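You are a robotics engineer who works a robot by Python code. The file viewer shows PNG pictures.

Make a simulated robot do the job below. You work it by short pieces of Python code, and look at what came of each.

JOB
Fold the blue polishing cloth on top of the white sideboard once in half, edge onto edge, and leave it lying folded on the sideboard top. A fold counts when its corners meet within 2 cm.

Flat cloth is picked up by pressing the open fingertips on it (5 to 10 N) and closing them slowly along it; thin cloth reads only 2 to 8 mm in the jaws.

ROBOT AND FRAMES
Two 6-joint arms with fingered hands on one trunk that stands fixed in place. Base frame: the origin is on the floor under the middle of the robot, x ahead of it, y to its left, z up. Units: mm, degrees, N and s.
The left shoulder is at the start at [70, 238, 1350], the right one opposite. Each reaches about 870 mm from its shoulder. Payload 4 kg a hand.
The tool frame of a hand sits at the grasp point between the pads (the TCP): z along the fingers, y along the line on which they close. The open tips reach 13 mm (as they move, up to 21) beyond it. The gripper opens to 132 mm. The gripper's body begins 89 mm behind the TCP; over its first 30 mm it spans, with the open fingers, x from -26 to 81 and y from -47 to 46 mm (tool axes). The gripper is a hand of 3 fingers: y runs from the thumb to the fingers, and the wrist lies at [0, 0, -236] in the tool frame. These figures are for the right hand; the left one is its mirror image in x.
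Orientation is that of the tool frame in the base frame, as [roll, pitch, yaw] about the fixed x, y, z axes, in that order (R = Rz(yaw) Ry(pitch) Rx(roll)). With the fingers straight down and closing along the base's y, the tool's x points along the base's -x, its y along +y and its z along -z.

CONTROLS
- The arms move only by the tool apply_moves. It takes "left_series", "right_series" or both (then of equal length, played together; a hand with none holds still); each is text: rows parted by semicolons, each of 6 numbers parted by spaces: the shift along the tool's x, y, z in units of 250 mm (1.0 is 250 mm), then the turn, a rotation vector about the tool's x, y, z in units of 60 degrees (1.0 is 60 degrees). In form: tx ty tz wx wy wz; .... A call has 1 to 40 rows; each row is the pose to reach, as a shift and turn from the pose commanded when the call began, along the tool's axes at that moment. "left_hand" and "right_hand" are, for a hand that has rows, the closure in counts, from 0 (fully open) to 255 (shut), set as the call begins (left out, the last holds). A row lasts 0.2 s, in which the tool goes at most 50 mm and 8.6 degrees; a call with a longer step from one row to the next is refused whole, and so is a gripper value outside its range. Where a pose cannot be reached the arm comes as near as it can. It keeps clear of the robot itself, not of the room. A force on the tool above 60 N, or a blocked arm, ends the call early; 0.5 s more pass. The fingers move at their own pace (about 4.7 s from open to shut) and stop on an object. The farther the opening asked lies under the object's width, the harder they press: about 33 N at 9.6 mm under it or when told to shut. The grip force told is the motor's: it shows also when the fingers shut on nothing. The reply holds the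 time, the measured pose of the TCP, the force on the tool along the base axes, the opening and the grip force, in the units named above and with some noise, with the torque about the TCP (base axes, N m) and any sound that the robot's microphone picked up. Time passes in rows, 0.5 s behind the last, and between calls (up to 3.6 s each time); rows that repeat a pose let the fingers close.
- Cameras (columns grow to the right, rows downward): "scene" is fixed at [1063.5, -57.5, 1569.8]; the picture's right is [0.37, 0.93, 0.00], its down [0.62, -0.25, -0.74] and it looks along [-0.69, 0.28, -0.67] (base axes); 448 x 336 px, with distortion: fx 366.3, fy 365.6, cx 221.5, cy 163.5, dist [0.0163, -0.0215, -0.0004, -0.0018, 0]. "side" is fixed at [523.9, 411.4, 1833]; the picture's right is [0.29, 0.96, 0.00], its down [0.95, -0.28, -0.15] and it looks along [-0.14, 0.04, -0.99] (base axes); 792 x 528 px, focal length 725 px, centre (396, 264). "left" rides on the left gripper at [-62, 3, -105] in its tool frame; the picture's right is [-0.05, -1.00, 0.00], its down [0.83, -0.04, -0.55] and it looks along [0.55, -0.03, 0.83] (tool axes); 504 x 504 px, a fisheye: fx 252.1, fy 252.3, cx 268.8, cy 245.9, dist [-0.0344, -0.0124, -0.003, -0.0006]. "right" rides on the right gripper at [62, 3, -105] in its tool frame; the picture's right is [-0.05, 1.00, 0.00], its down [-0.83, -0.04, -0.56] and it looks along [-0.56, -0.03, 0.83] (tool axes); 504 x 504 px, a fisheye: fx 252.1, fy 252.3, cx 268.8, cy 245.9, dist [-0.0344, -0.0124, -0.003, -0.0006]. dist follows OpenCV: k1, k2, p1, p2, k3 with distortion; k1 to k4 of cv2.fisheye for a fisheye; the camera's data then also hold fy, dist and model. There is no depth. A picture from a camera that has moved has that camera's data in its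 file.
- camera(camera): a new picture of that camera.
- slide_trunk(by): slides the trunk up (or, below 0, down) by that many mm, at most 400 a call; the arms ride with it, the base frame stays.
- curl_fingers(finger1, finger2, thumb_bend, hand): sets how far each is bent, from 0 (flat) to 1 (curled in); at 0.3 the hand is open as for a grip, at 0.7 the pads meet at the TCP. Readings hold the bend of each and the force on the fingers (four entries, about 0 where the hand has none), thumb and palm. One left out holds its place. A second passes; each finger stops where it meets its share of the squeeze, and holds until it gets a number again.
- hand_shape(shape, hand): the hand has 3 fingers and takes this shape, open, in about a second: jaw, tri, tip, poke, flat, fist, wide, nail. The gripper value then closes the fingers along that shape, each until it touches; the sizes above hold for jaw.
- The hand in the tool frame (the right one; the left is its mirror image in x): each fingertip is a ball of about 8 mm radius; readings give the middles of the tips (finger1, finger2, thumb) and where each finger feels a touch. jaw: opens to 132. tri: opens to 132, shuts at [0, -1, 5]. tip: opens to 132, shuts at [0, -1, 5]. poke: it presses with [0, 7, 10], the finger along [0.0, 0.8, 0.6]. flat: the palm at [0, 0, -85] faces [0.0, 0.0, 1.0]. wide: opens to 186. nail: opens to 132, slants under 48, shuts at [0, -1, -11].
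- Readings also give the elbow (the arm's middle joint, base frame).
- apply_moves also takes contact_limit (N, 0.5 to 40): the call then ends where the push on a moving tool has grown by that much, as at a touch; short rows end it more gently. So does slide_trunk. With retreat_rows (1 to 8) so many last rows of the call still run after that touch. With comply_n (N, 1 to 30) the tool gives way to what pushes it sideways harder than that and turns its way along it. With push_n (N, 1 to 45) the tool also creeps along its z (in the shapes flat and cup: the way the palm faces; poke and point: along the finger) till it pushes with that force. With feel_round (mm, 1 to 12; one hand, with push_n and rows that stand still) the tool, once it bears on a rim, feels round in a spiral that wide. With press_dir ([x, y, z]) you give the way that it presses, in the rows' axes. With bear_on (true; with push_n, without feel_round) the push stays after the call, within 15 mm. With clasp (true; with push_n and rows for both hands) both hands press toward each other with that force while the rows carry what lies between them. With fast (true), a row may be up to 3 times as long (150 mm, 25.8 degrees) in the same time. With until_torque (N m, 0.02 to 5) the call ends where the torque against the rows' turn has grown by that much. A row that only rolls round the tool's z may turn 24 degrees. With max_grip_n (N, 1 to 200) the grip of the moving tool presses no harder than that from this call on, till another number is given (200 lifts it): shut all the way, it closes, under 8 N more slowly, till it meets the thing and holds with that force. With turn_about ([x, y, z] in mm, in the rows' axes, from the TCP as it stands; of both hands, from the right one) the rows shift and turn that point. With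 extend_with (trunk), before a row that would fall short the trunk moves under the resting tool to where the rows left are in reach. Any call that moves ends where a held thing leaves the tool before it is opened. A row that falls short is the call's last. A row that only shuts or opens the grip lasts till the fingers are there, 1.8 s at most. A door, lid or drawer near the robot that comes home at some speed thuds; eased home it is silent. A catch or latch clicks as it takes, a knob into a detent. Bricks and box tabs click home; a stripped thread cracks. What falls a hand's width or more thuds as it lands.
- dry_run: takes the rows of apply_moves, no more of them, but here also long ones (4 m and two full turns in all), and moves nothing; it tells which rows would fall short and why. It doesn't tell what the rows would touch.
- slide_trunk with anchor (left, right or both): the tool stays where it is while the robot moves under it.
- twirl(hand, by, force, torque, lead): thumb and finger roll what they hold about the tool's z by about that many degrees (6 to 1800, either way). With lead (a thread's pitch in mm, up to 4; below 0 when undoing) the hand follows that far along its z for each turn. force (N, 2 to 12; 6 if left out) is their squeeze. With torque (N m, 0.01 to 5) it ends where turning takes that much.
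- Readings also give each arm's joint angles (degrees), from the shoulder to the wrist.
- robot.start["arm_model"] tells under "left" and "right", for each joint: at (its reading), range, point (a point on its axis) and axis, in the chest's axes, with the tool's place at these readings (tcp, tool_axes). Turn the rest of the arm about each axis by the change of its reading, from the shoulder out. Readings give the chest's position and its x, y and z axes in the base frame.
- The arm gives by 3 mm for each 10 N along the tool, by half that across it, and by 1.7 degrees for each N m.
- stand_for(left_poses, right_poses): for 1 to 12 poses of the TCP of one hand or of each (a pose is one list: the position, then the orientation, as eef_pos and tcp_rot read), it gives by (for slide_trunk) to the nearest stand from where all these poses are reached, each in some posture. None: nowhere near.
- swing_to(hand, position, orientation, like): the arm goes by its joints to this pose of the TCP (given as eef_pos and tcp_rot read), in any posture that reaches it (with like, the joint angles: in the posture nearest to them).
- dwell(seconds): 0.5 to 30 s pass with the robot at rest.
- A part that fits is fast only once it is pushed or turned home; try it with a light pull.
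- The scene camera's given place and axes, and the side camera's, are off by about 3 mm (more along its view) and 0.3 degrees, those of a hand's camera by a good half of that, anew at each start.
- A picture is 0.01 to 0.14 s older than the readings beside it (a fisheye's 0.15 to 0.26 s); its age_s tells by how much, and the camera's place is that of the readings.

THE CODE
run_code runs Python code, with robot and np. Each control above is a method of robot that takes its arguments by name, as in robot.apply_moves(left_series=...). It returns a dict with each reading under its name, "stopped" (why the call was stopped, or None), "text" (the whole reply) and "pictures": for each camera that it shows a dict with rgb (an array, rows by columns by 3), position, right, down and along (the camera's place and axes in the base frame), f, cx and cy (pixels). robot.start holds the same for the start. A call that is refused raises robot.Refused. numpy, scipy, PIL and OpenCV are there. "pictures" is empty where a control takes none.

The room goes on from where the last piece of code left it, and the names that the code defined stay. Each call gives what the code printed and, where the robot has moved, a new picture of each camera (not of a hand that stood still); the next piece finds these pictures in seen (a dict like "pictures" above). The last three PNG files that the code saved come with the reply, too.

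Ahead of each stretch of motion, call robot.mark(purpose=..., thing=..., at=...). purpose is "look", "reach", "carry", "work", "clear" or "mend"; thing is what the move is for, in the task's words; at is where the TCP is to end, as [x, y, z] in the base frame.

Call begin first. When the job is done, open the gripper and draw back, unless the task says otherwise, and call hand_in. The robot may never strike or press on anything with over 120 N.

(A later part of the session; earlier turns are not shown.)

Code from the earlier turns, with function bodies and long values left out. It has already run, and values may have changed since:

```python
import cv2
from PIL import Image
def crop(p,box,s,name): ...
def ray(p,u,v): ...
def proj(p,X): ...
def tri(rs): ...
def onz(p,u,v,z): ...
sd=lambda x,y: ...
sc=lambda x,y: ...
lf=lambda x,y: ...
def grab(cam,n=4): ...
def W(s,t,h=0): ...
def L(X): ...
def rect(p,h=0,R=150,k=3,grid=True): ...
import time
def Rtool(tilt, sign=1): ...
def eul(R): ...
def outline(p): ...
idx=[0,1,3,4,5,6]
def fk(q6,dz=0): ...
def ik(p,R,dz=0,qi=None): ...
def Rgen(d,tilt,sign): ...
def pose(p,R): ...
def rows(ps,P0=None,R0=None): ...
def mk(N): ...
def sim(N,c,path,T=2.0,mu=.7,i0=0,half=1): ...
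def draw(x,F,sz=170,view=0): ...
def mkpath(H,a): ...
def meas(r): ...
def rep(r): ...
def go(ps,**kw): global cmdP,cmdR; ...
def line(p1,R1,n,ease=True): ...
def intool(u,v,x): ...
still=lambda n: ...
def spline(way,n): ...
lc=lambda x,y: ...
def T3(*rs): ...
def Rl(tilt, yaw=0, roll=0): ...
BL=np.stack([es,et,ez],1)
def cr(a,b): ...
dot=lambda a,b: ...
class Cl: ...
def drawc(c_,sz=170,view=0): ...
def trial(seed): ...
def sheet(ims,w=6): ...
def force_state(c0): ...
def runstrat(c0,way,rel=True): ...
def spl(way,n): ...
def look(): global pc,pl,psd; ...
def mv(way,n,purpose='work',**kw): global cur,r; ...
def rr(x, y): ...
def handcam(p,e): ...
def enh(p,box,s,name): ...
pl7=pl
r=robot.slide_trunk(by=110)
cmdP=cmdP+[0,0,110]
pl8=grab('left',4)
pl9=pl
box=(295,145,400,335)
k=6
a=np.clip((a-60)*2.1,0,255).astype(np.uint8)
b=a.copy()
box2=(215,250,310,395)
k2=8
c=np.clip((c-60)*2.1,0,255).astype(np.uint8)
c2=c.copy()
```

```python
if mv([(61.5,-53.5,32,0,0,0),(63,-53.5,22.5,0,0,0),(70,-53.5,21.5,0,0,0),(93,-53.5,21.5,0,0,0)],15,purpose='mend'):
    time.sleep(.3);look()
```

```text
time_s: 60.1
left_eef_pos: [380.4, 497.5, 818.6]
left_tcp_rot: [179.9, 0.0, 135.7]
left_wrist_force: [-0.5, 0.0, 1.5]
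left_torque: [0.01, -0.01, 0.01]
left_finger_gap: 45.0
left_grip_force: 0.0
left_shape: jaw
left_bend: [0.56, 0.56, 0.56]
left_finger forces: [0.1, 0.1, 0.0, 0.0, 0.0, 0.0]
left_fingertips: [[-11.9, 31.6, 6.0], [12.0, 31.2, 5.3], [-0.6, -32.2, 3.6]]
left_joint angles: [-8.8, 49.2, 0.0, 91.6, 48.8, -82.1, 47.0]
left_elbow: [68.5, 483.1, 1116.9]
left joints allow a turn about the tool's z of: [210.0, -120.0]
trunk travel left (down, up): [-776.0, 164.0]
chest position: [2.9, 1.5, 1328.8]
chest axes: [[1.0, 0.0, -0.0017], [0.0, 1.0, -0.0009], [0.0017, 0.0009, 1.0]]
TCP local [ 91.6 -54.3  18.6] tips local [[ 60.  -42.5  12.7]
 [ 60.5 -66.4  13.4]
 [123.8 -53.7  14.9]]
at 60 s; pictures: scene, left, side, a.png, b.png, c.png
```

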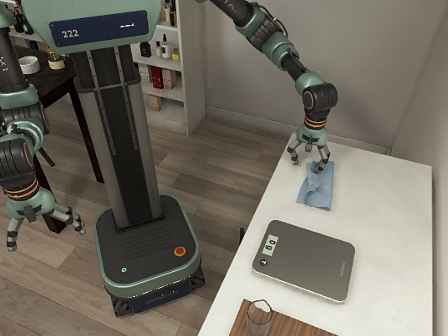

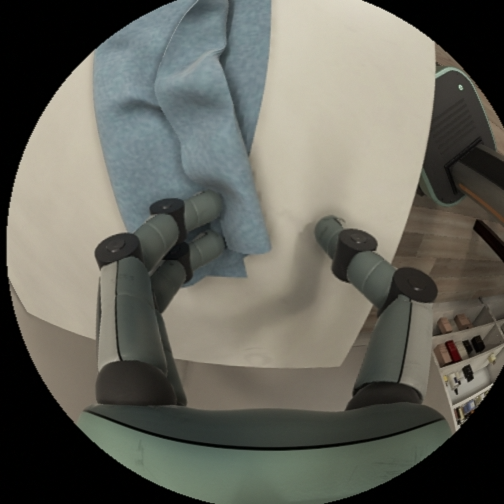

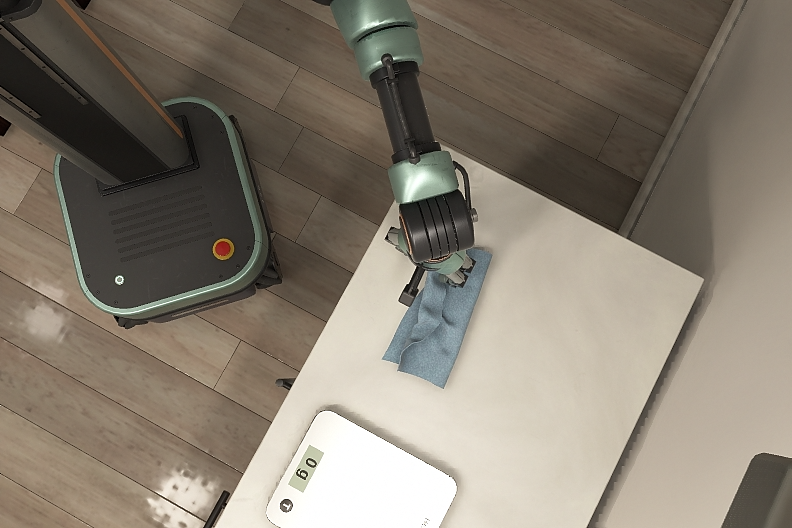

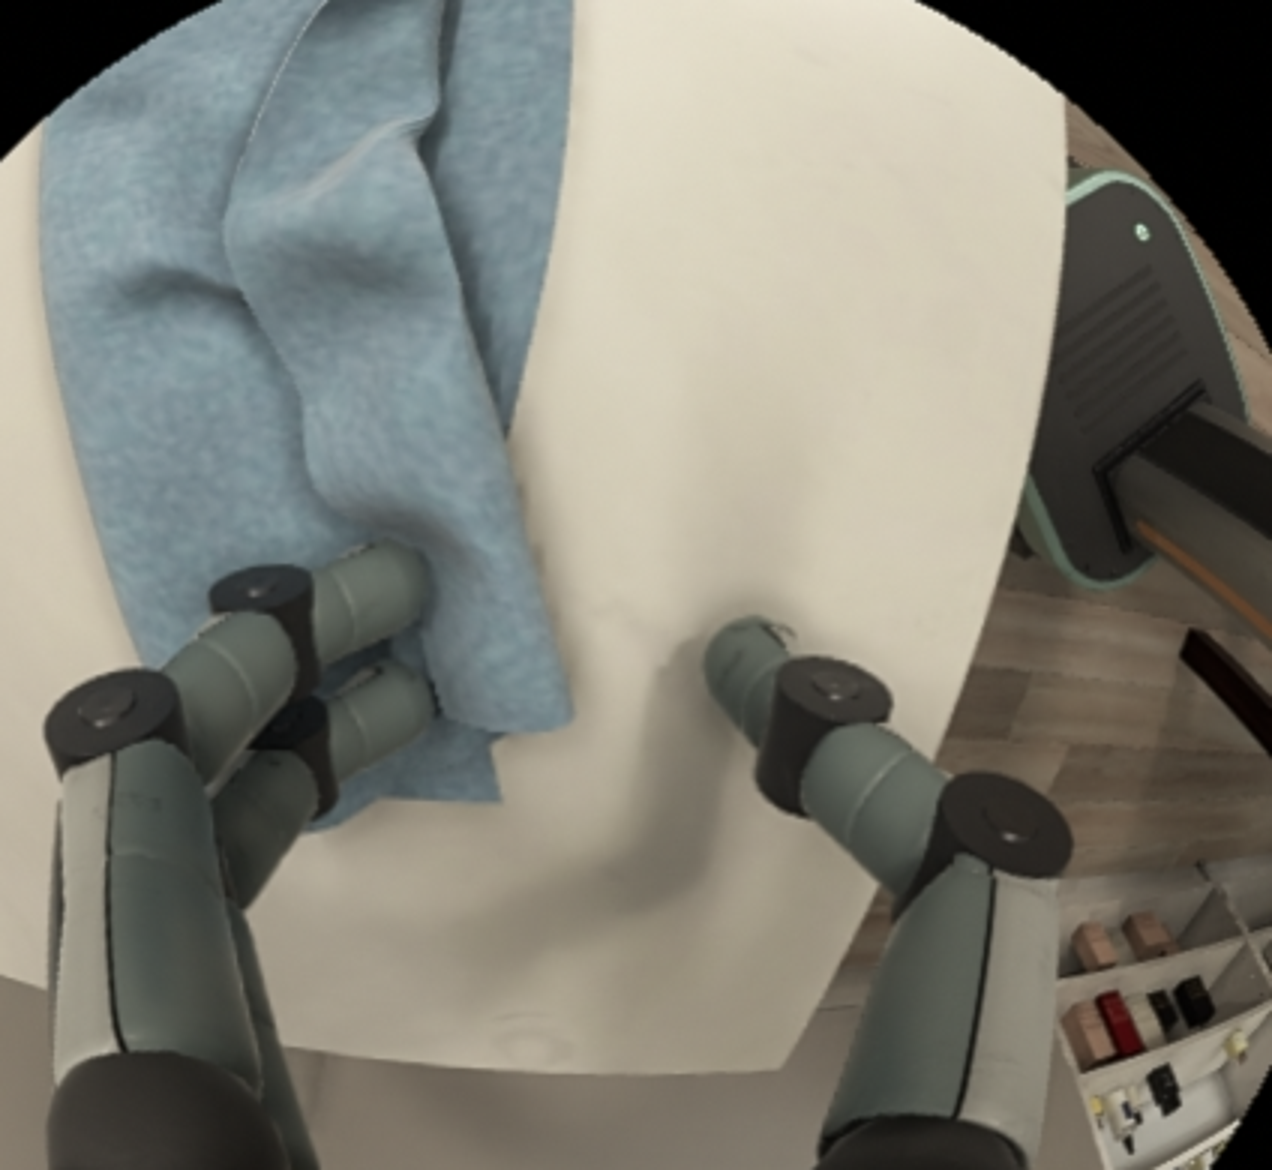

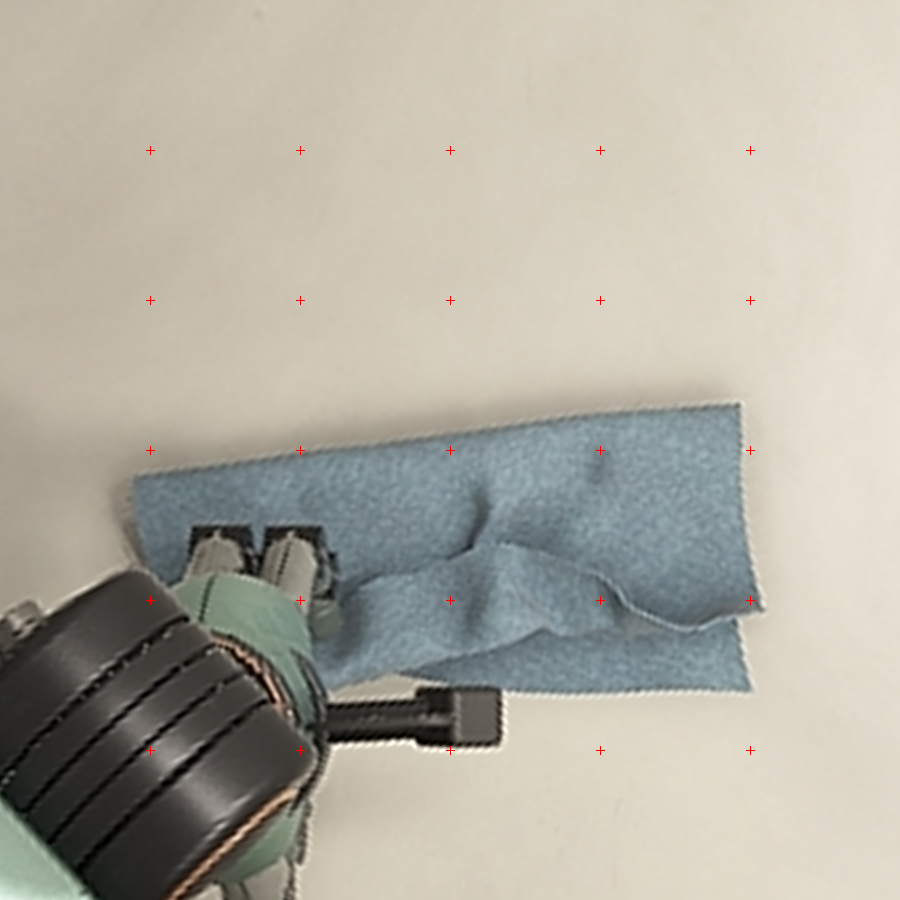

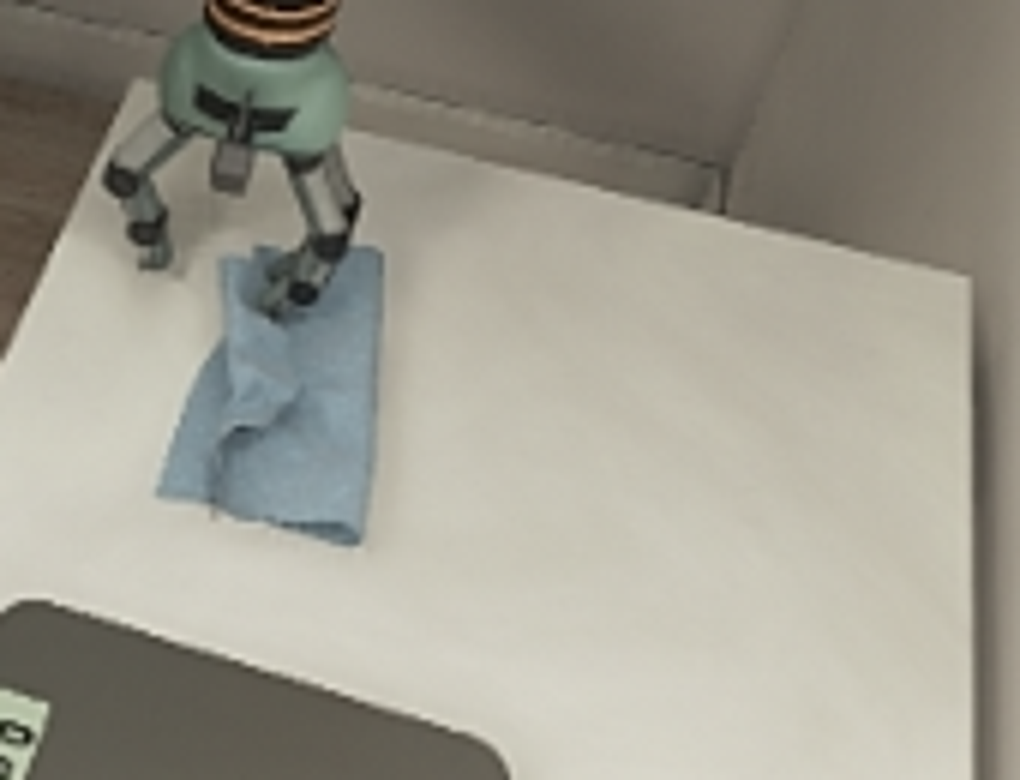

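```python
if mv([(95,-54,21.3,0,0,0),(97,-55,20.3,0,0,0)],9,purpose='mend',left_hand=255):
    time.sleep(.5);look()
```

```text
time_s: 64.2
left_eef_pos: [377.8, 495.0, 818.0]
left_tcp_rot: [179.8, 0.1, 135.7]
left_wrist_force: [1.0, -0.5, 3.1]
left_torque: [0.0, -0.08, 0.0]
left_finger_gap: 0.0
left_grip_force: 10.0
left_shape: jaw
left_bend: [0.7, 0.71, 0.7]
left_finger forces: [0.1, 0.1, 0.0, 0.0, 0.0, 0.0]
left_fingertips: [[-12.3, 6.5, 6.9], [11.6, 5.2, 6.0], [0.6, -5.8, 5.1]]
left_joint angles: [-9.7, 49.6, 0.0, 92.3, 49.2, -81.6, 47.5]
left_elbow: [64.5, 480.9, 1119.5]
left joints allow a turn about the tool's z of: [220.0, -120.0]
trunk travel left (down, up): [-776.0, 164.0]
chest position: [2.8, 1.2, 1328.8]
chest axes: [[1.0, 0.0, -0.0016], [0.0, 1.0, -0.0007], [0.0016, 0.0007, 1.0]]
TCP local [ 95.3 -54.4  18. ] tips local [[ 88.7 -42.1  11.1]
 [ 90.  -66.   12. ]
 [101.  -55.   12.9]]
at 66 s; pictures: scene, left, side, a.png, b.png, c.png
```

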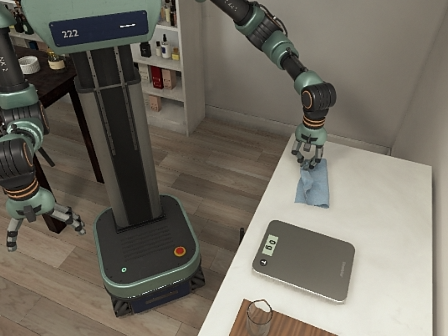

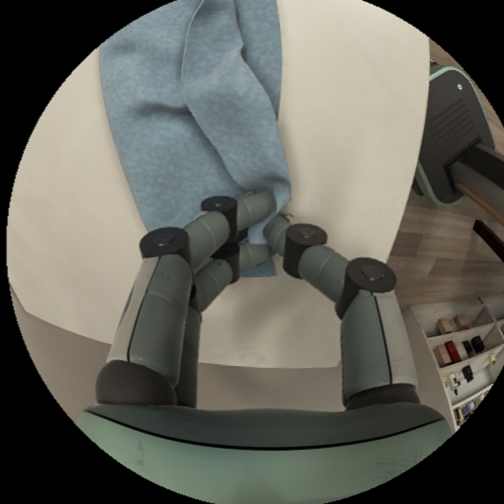

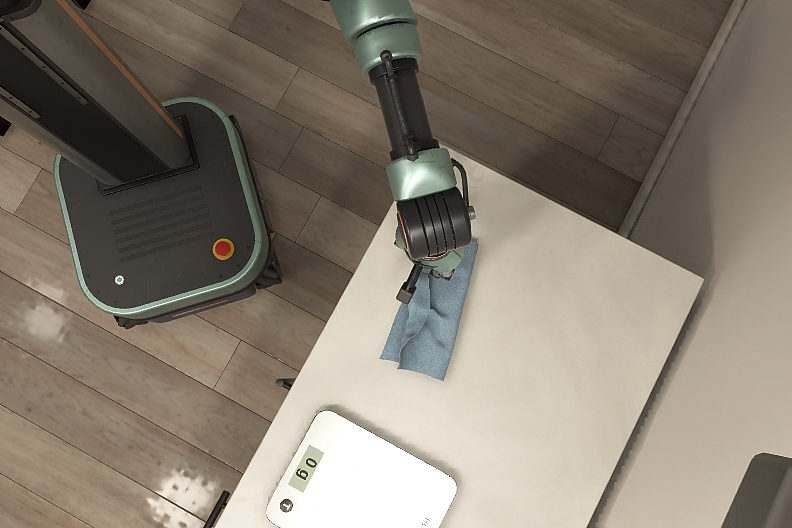

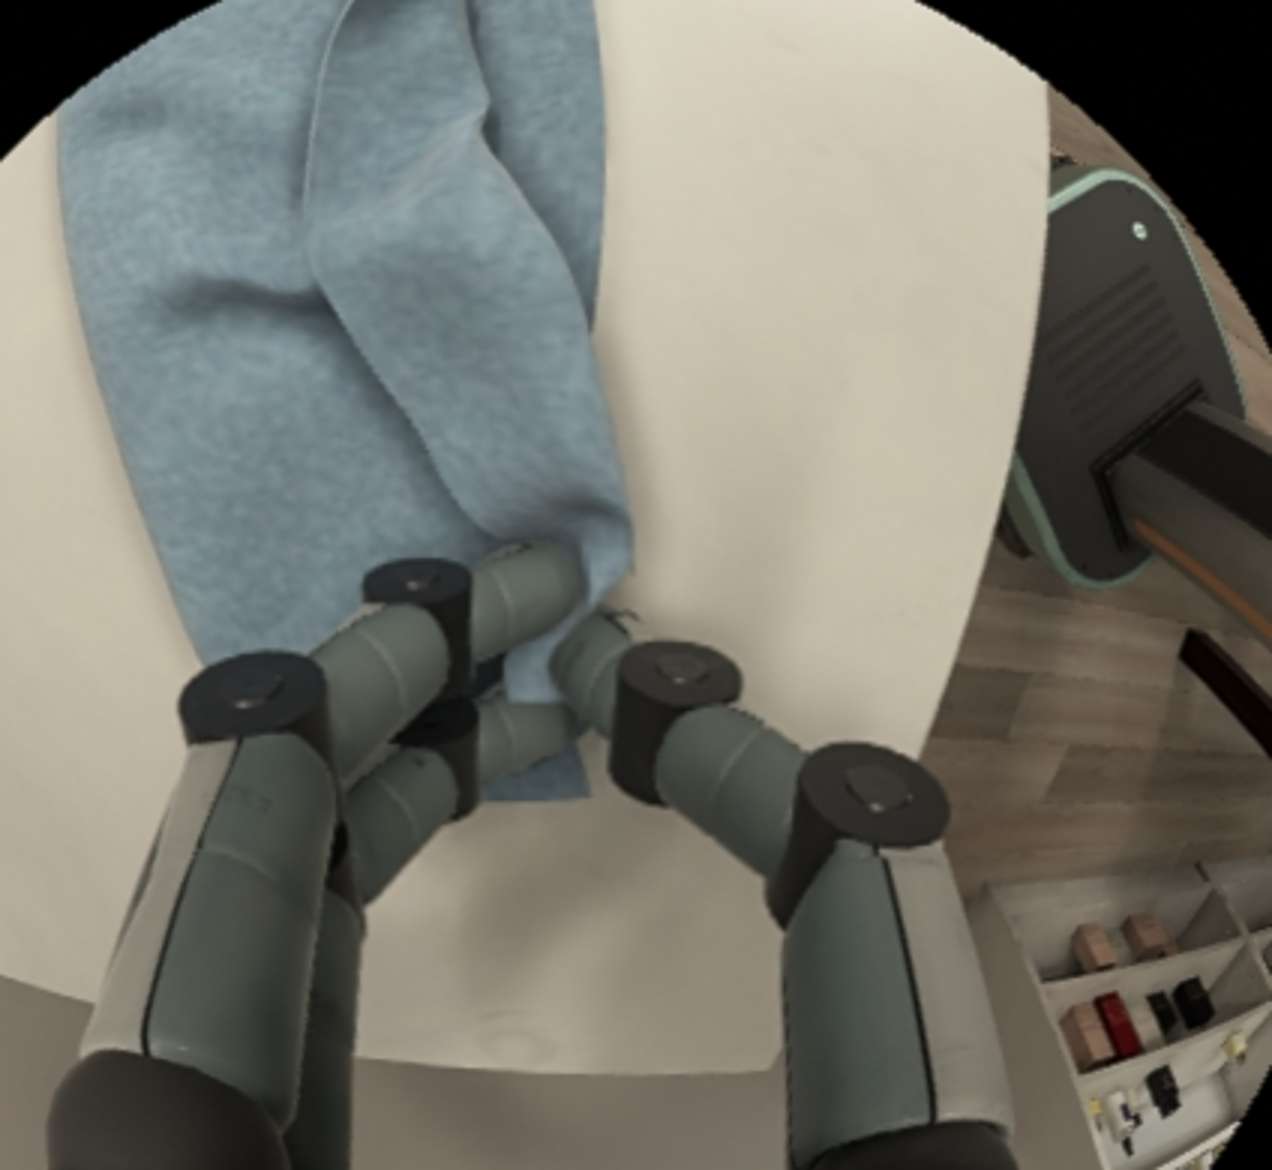

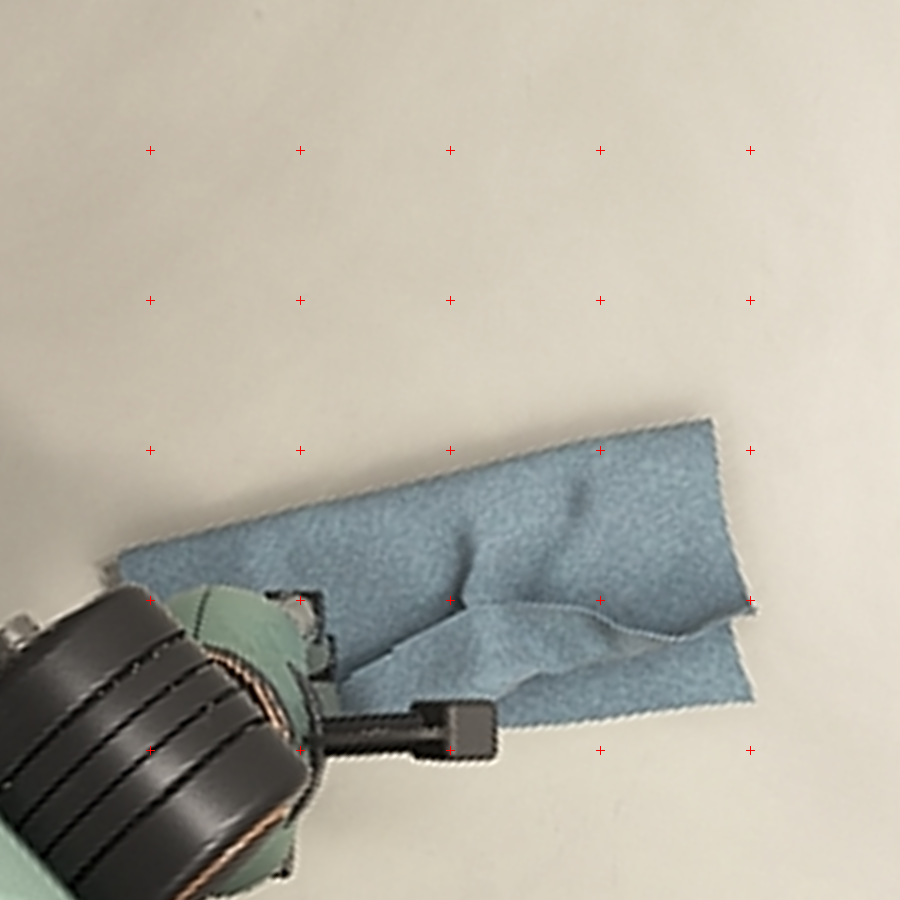

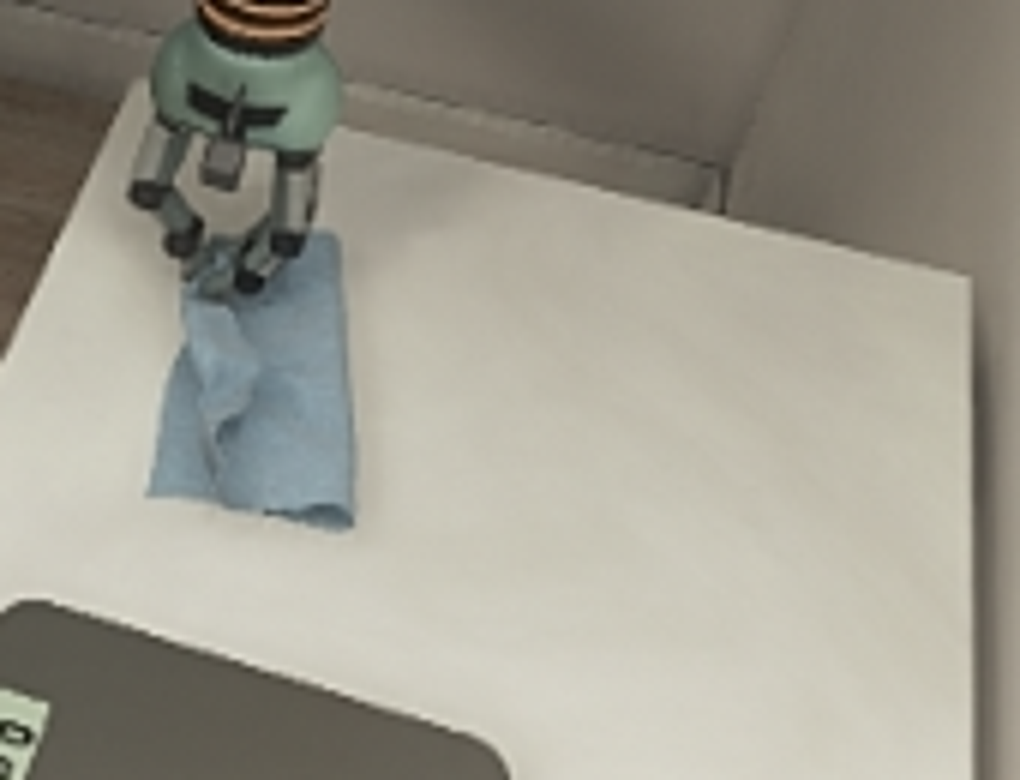

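```python
print('A',L(onz(pl,*lc(590,797),800.5)))
if mv([(94,-57,36,3,0,0),(78,-67,56,12,5,0)],8,purpose='mend'):
    time.sleep(.5);look()
```

```text
A [102.1 -98.    0.5]
time_s: 71.2
left_eef_pos: [379.6, 517.9, 852.5]
left_tcp_rot: [168.2, -0.2, 140.4]
left_wrist_force: [0.6, 0.9, 0.6]
left_torque: [0.01, -0.05, -0.02]
left_finger_gap: 0.0
left_grip_force: 10.0
left_shape: jaw
left_bend: [0.7, 0.71, 0.7]
left_finger forces: [0.0, 0.0, 0.0, 0.0, 0.1, 0.1]
left_fingertips: [[-12.1, 7.0, 6.3], [11.6, 5.2, 6.0], [0.4, -4.9, 4.7]]
left_joint angles: [-19.6, 60.4, 0.0, 103.4, 46.0, -72.2, 65.1]
left_elbow: [45.9, 515.6, 1168.9]
left joints allow a turn about the tool's z of: [230.0, -100.0]
trunk travel left (down, up): [-776.0, 164.0]
chest position: [2.7, 1.8, 1328.8]
chest axes: [[1.0, 0.0, -0.0015], [0.0, 1.0, -0.0011], [0.0015, 0.0011, 1.0]]
TCP local [ 77.6 -69.2  52.5] tips local [[ 68.5 -57.8  47.7]
 [ 72.3 -81.3  47.7]
 [ 81.5 -69.3  46.9]]
at 73 s; pictures: scene, left, side, a.png, b.png, c.png
```

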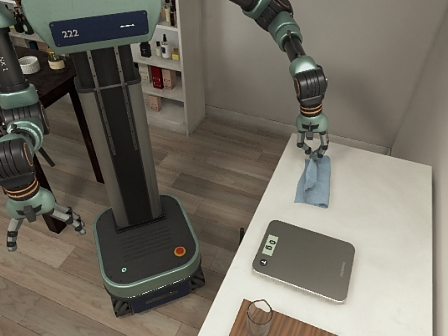

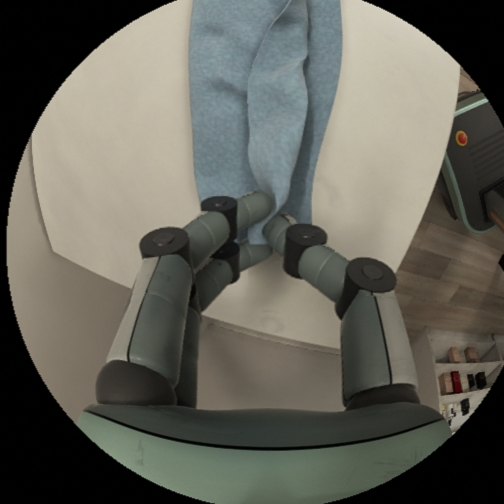

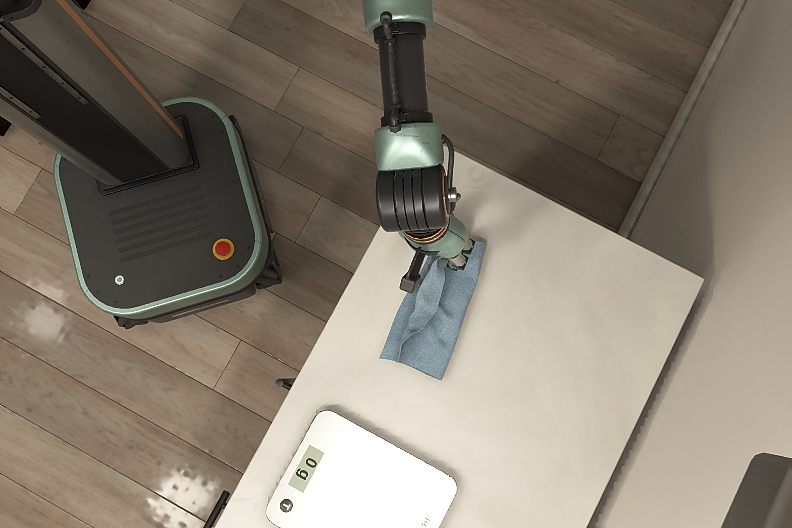

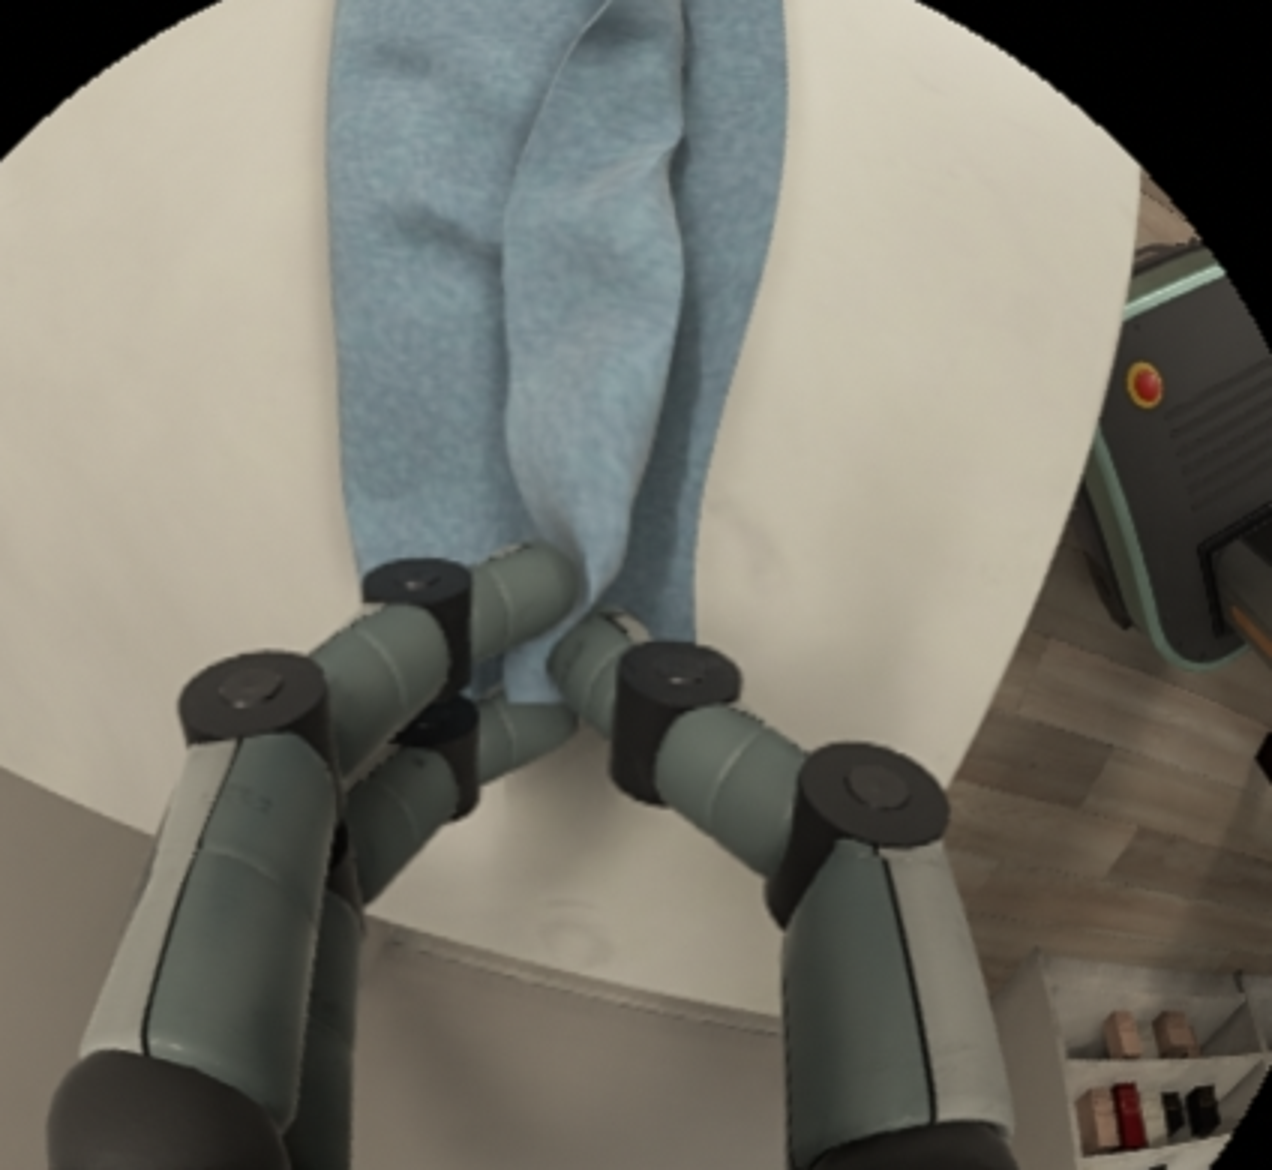

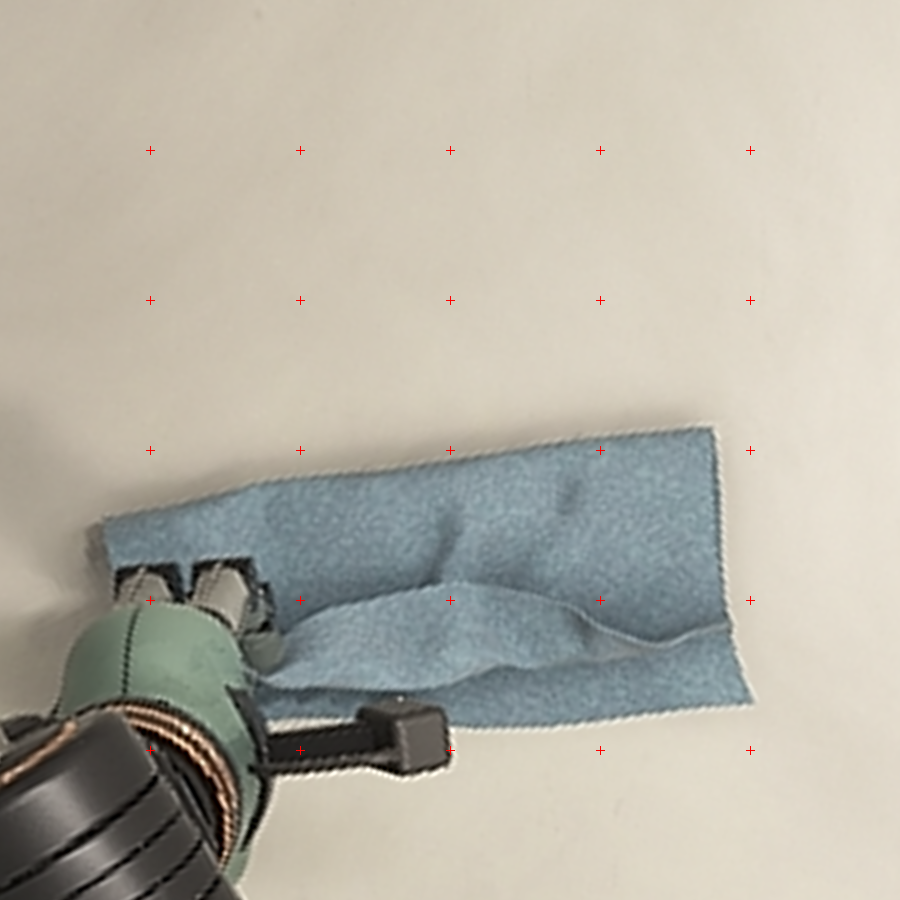

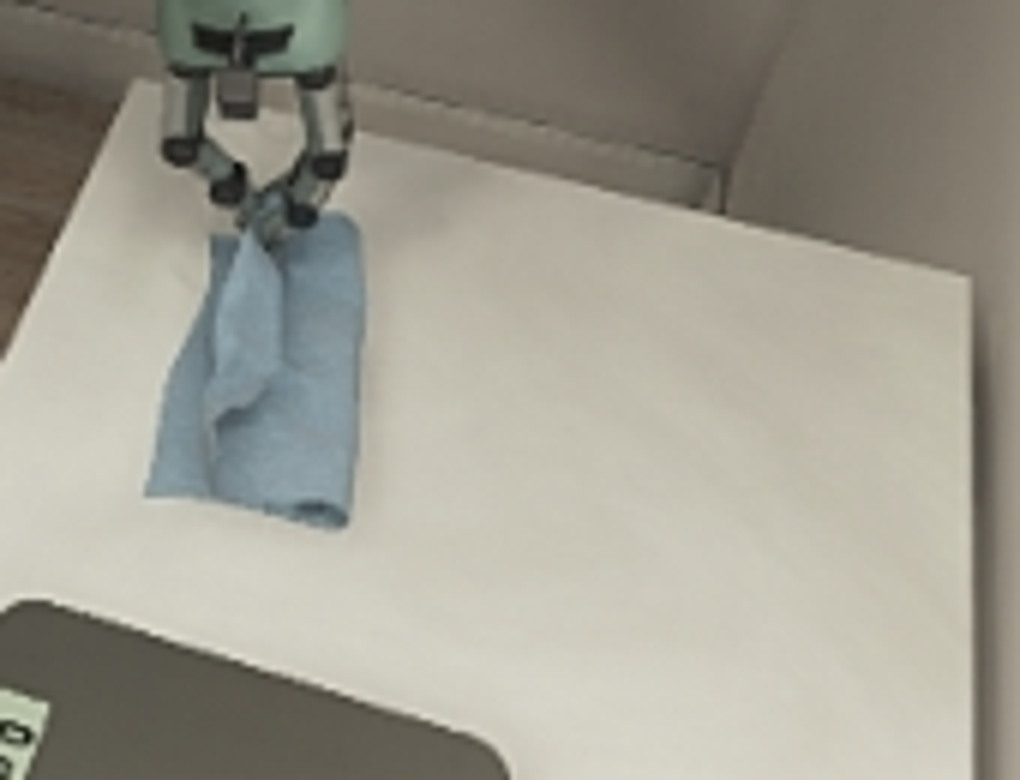

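```python
print('A',L(onz(pc,*sc(209,234),800.5)),'D',L(onz(pc,*sc(144,494),800.5)))
if mv([(58,-74,52,22,6,0),(49,-78,38,32,6,0),(52,-80,28,38,5,0)],10,purpose='mend'):
    time.sleep(.5);look()
```

```text
A [101.8 -94.6   0.5] D [ 88.1 101.    0.5]
time_s: 78.8
left_eef_pos: [390.0, 544.9, 824.1]
left_tcp_rot: [142.1, -0.1, 140.4]
left_wrist_force: [-0.7, 0.5, 0.3]
left_torque: [0.02, -0.06, 0.01]
left_finger_gap: 0.0
left_grip_force: 10.0
left_shape: jaw
left_bend: [0.7, 0.71, 0.7]
left_finger forces: [0.0, 0.1, 0.0, 0.1, 0.0, 0.0]
left_fingertips: [[-12.1, 7.0, 6.3], [12.3, 5.4, 4.7], [0.4, -4.9, 4.7]]
left_joint angles: [-26.0, 46.2, 0.0, 104.8, 3.8, -60.5, 76.8]
left_elbow: [-2.0, 469.4, 1117.3]
left joints allow a turn about the tool's z of: [250.0, -90.0]
trunk travel left (down, up): [-776.0, 164.0]
chest position: [2.2, 1.4, 1329.5]
chest axes: [[1.0, 0.0, -0.0013], [0.0, 1.0, -0.0009], [0.0013, 0.0009, 1.0]]
TCP local [ 51.1 -80.6  24.1] tips local [[ 40.7 -69.3  23.4]
 [ 45.  -93.5  23.7]
 [ 52.1 -80.9  17.4]]
at 80 s; pictures: scene, left, side, a.png, b.png, c.png
```

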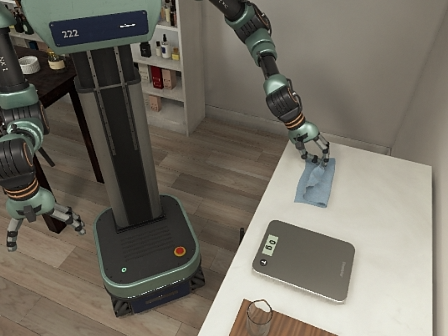

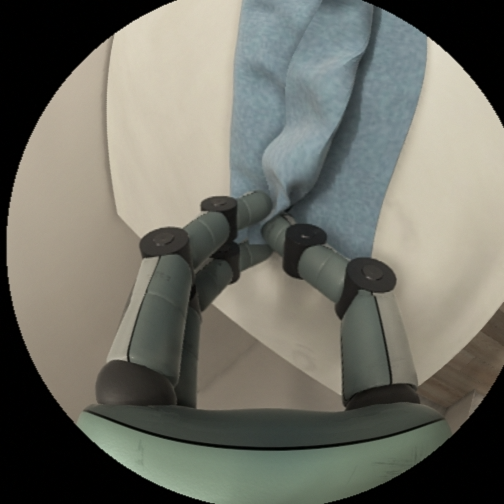

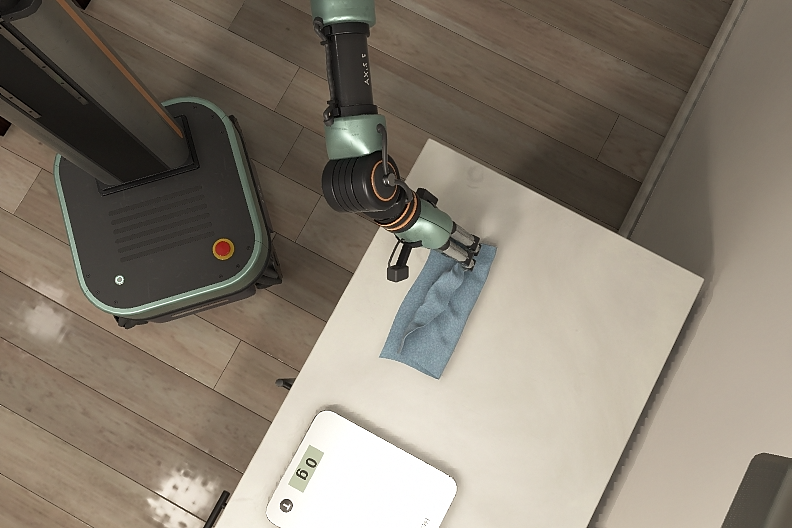

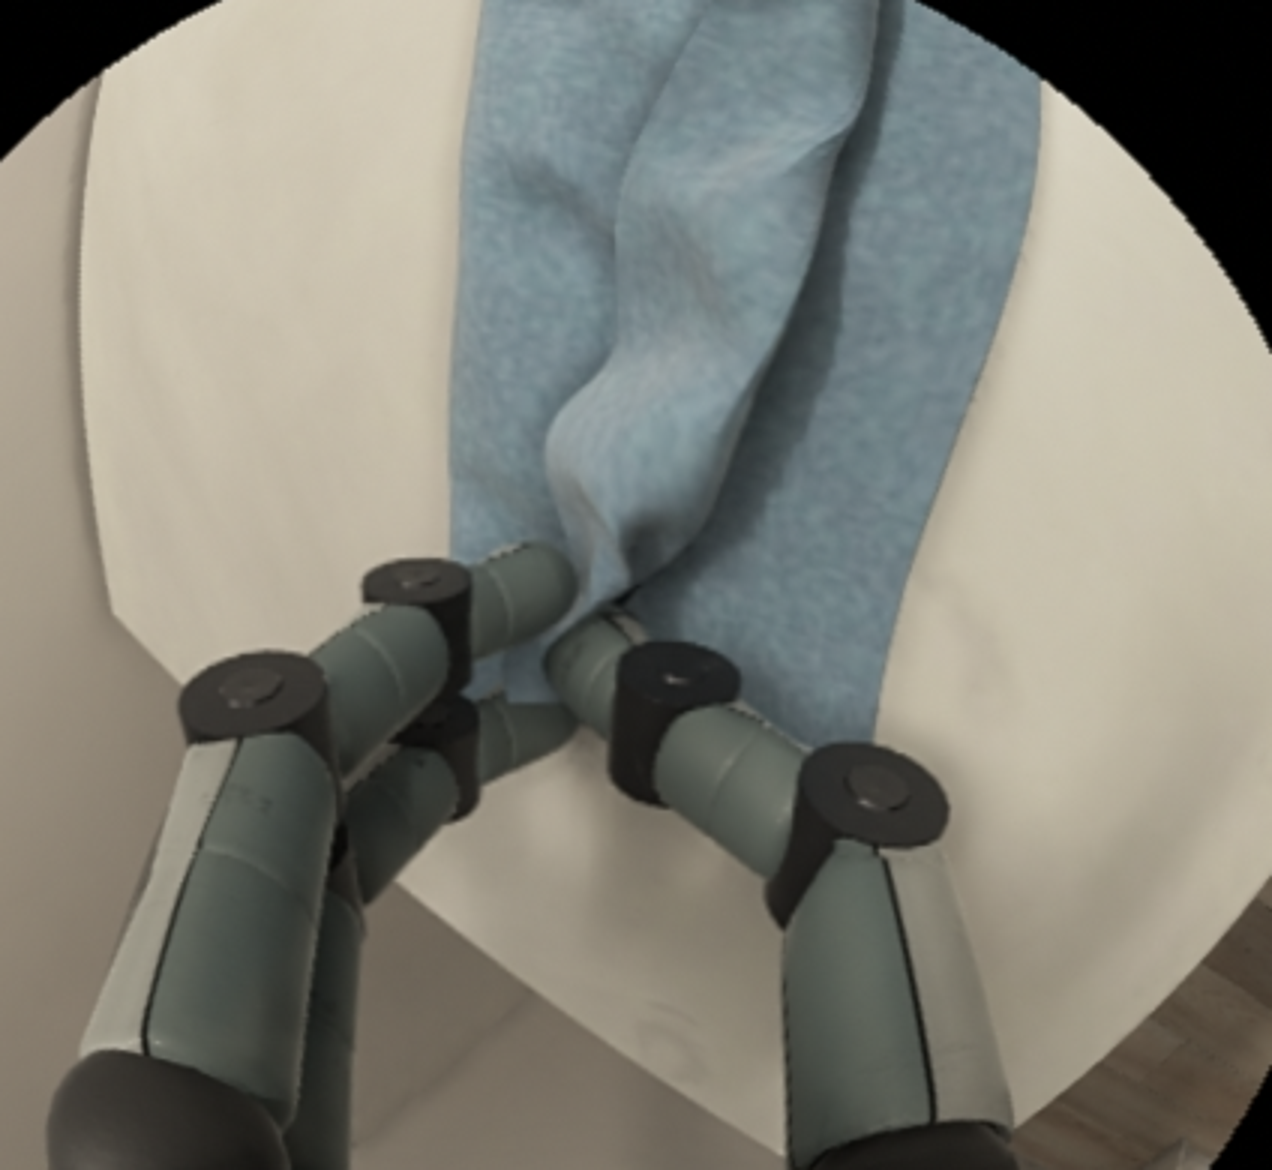

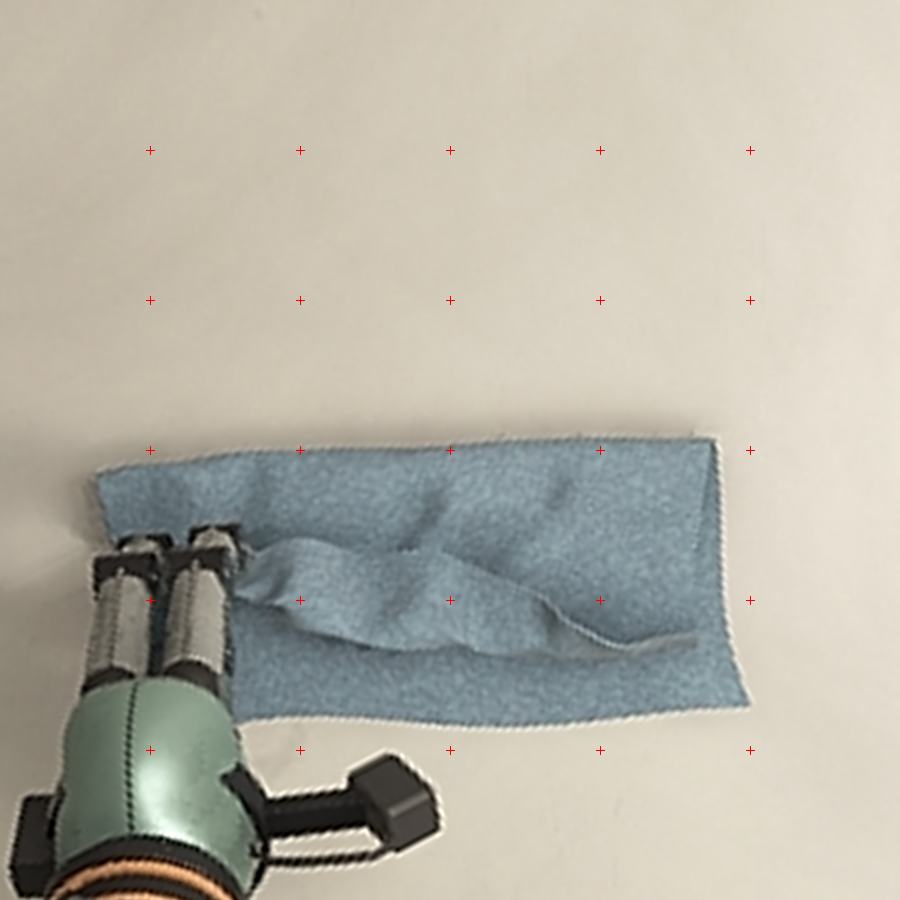

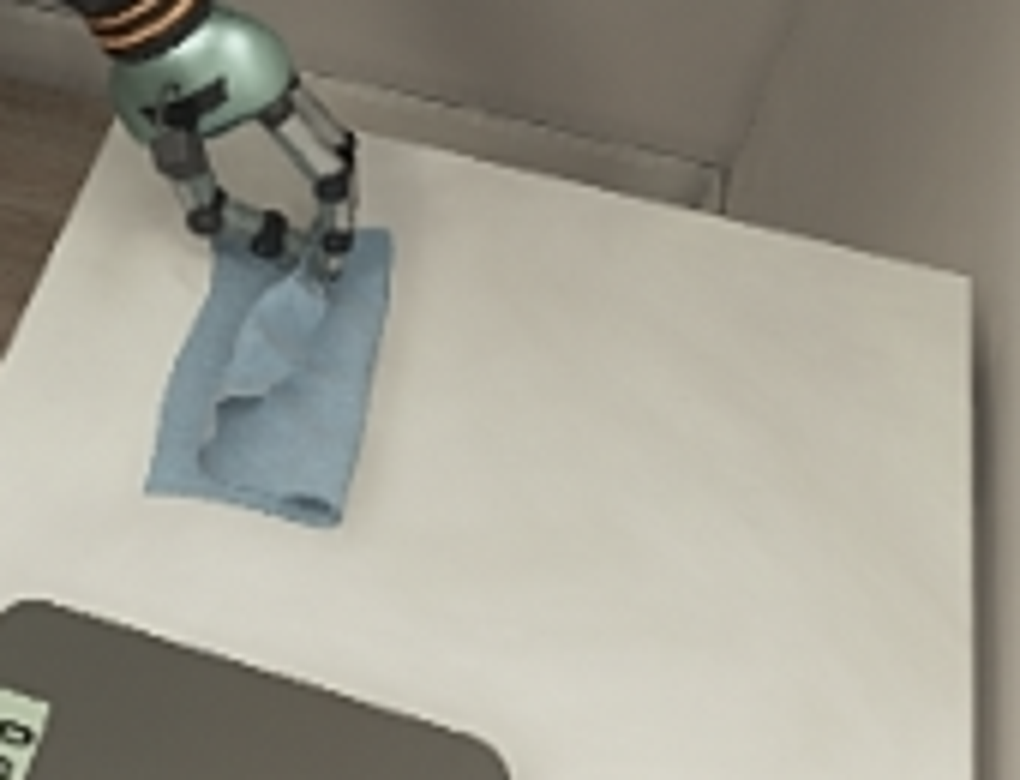

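```python
if mv([(54,-80,39,38,5,0)],6,purpose='mend',left_hand=186):
    time.sleep(.8);look()
```

```text
time_s: 85.6
left_eef_pos: [389.2, 543.5, 835.9]
left_tcp_rot: [142.1, -0.1, 140.4]
left_wrist_force: [0.7, -1.3, 0.3]
left_torque: [-0.03, 0.01, 0.0]
left_finger_gap: 35.9
left_grip_force: 0.0
left_shape: jaw
left_bend: [0.59, 0.59, 0.59]
left_finger forces: [0.0, 0.0, 0.1, 0.0, 0.0, 0.0]
left_fingertips: [[-11.4, 26.0, 5.0], [11.9, 26.1, 5.5], [0.1, -27.4, 4.1]]
left_joint angles: [-27.3, 48.7, 0.0, 107.1, 5.1, -62.0, 78.7]
left_elbow: [2.5, 477.2, 1129.2]
left joints allow a turn about the tool's z of: [250.0, -90.0]
trunk travel left (down, up): [-776.0, 164.0]
chest position: [2.3, 1.4, 1329.5]
chest axes: [[1.0, 0.0, -0.0014], [0.0, 1.0, -0.0009], [0.0014, 0.0009, 1.0]]
TCP local [ 52.6 -80.2  35.9] tips local [[ 28.2 -70.8  47.9]
 [ 29.7 -94.   47.6]
 [ 71.7 -78.7  15.8]]
at 86 s; pictures: scene, left, side, a.png, b.png, c.png
```

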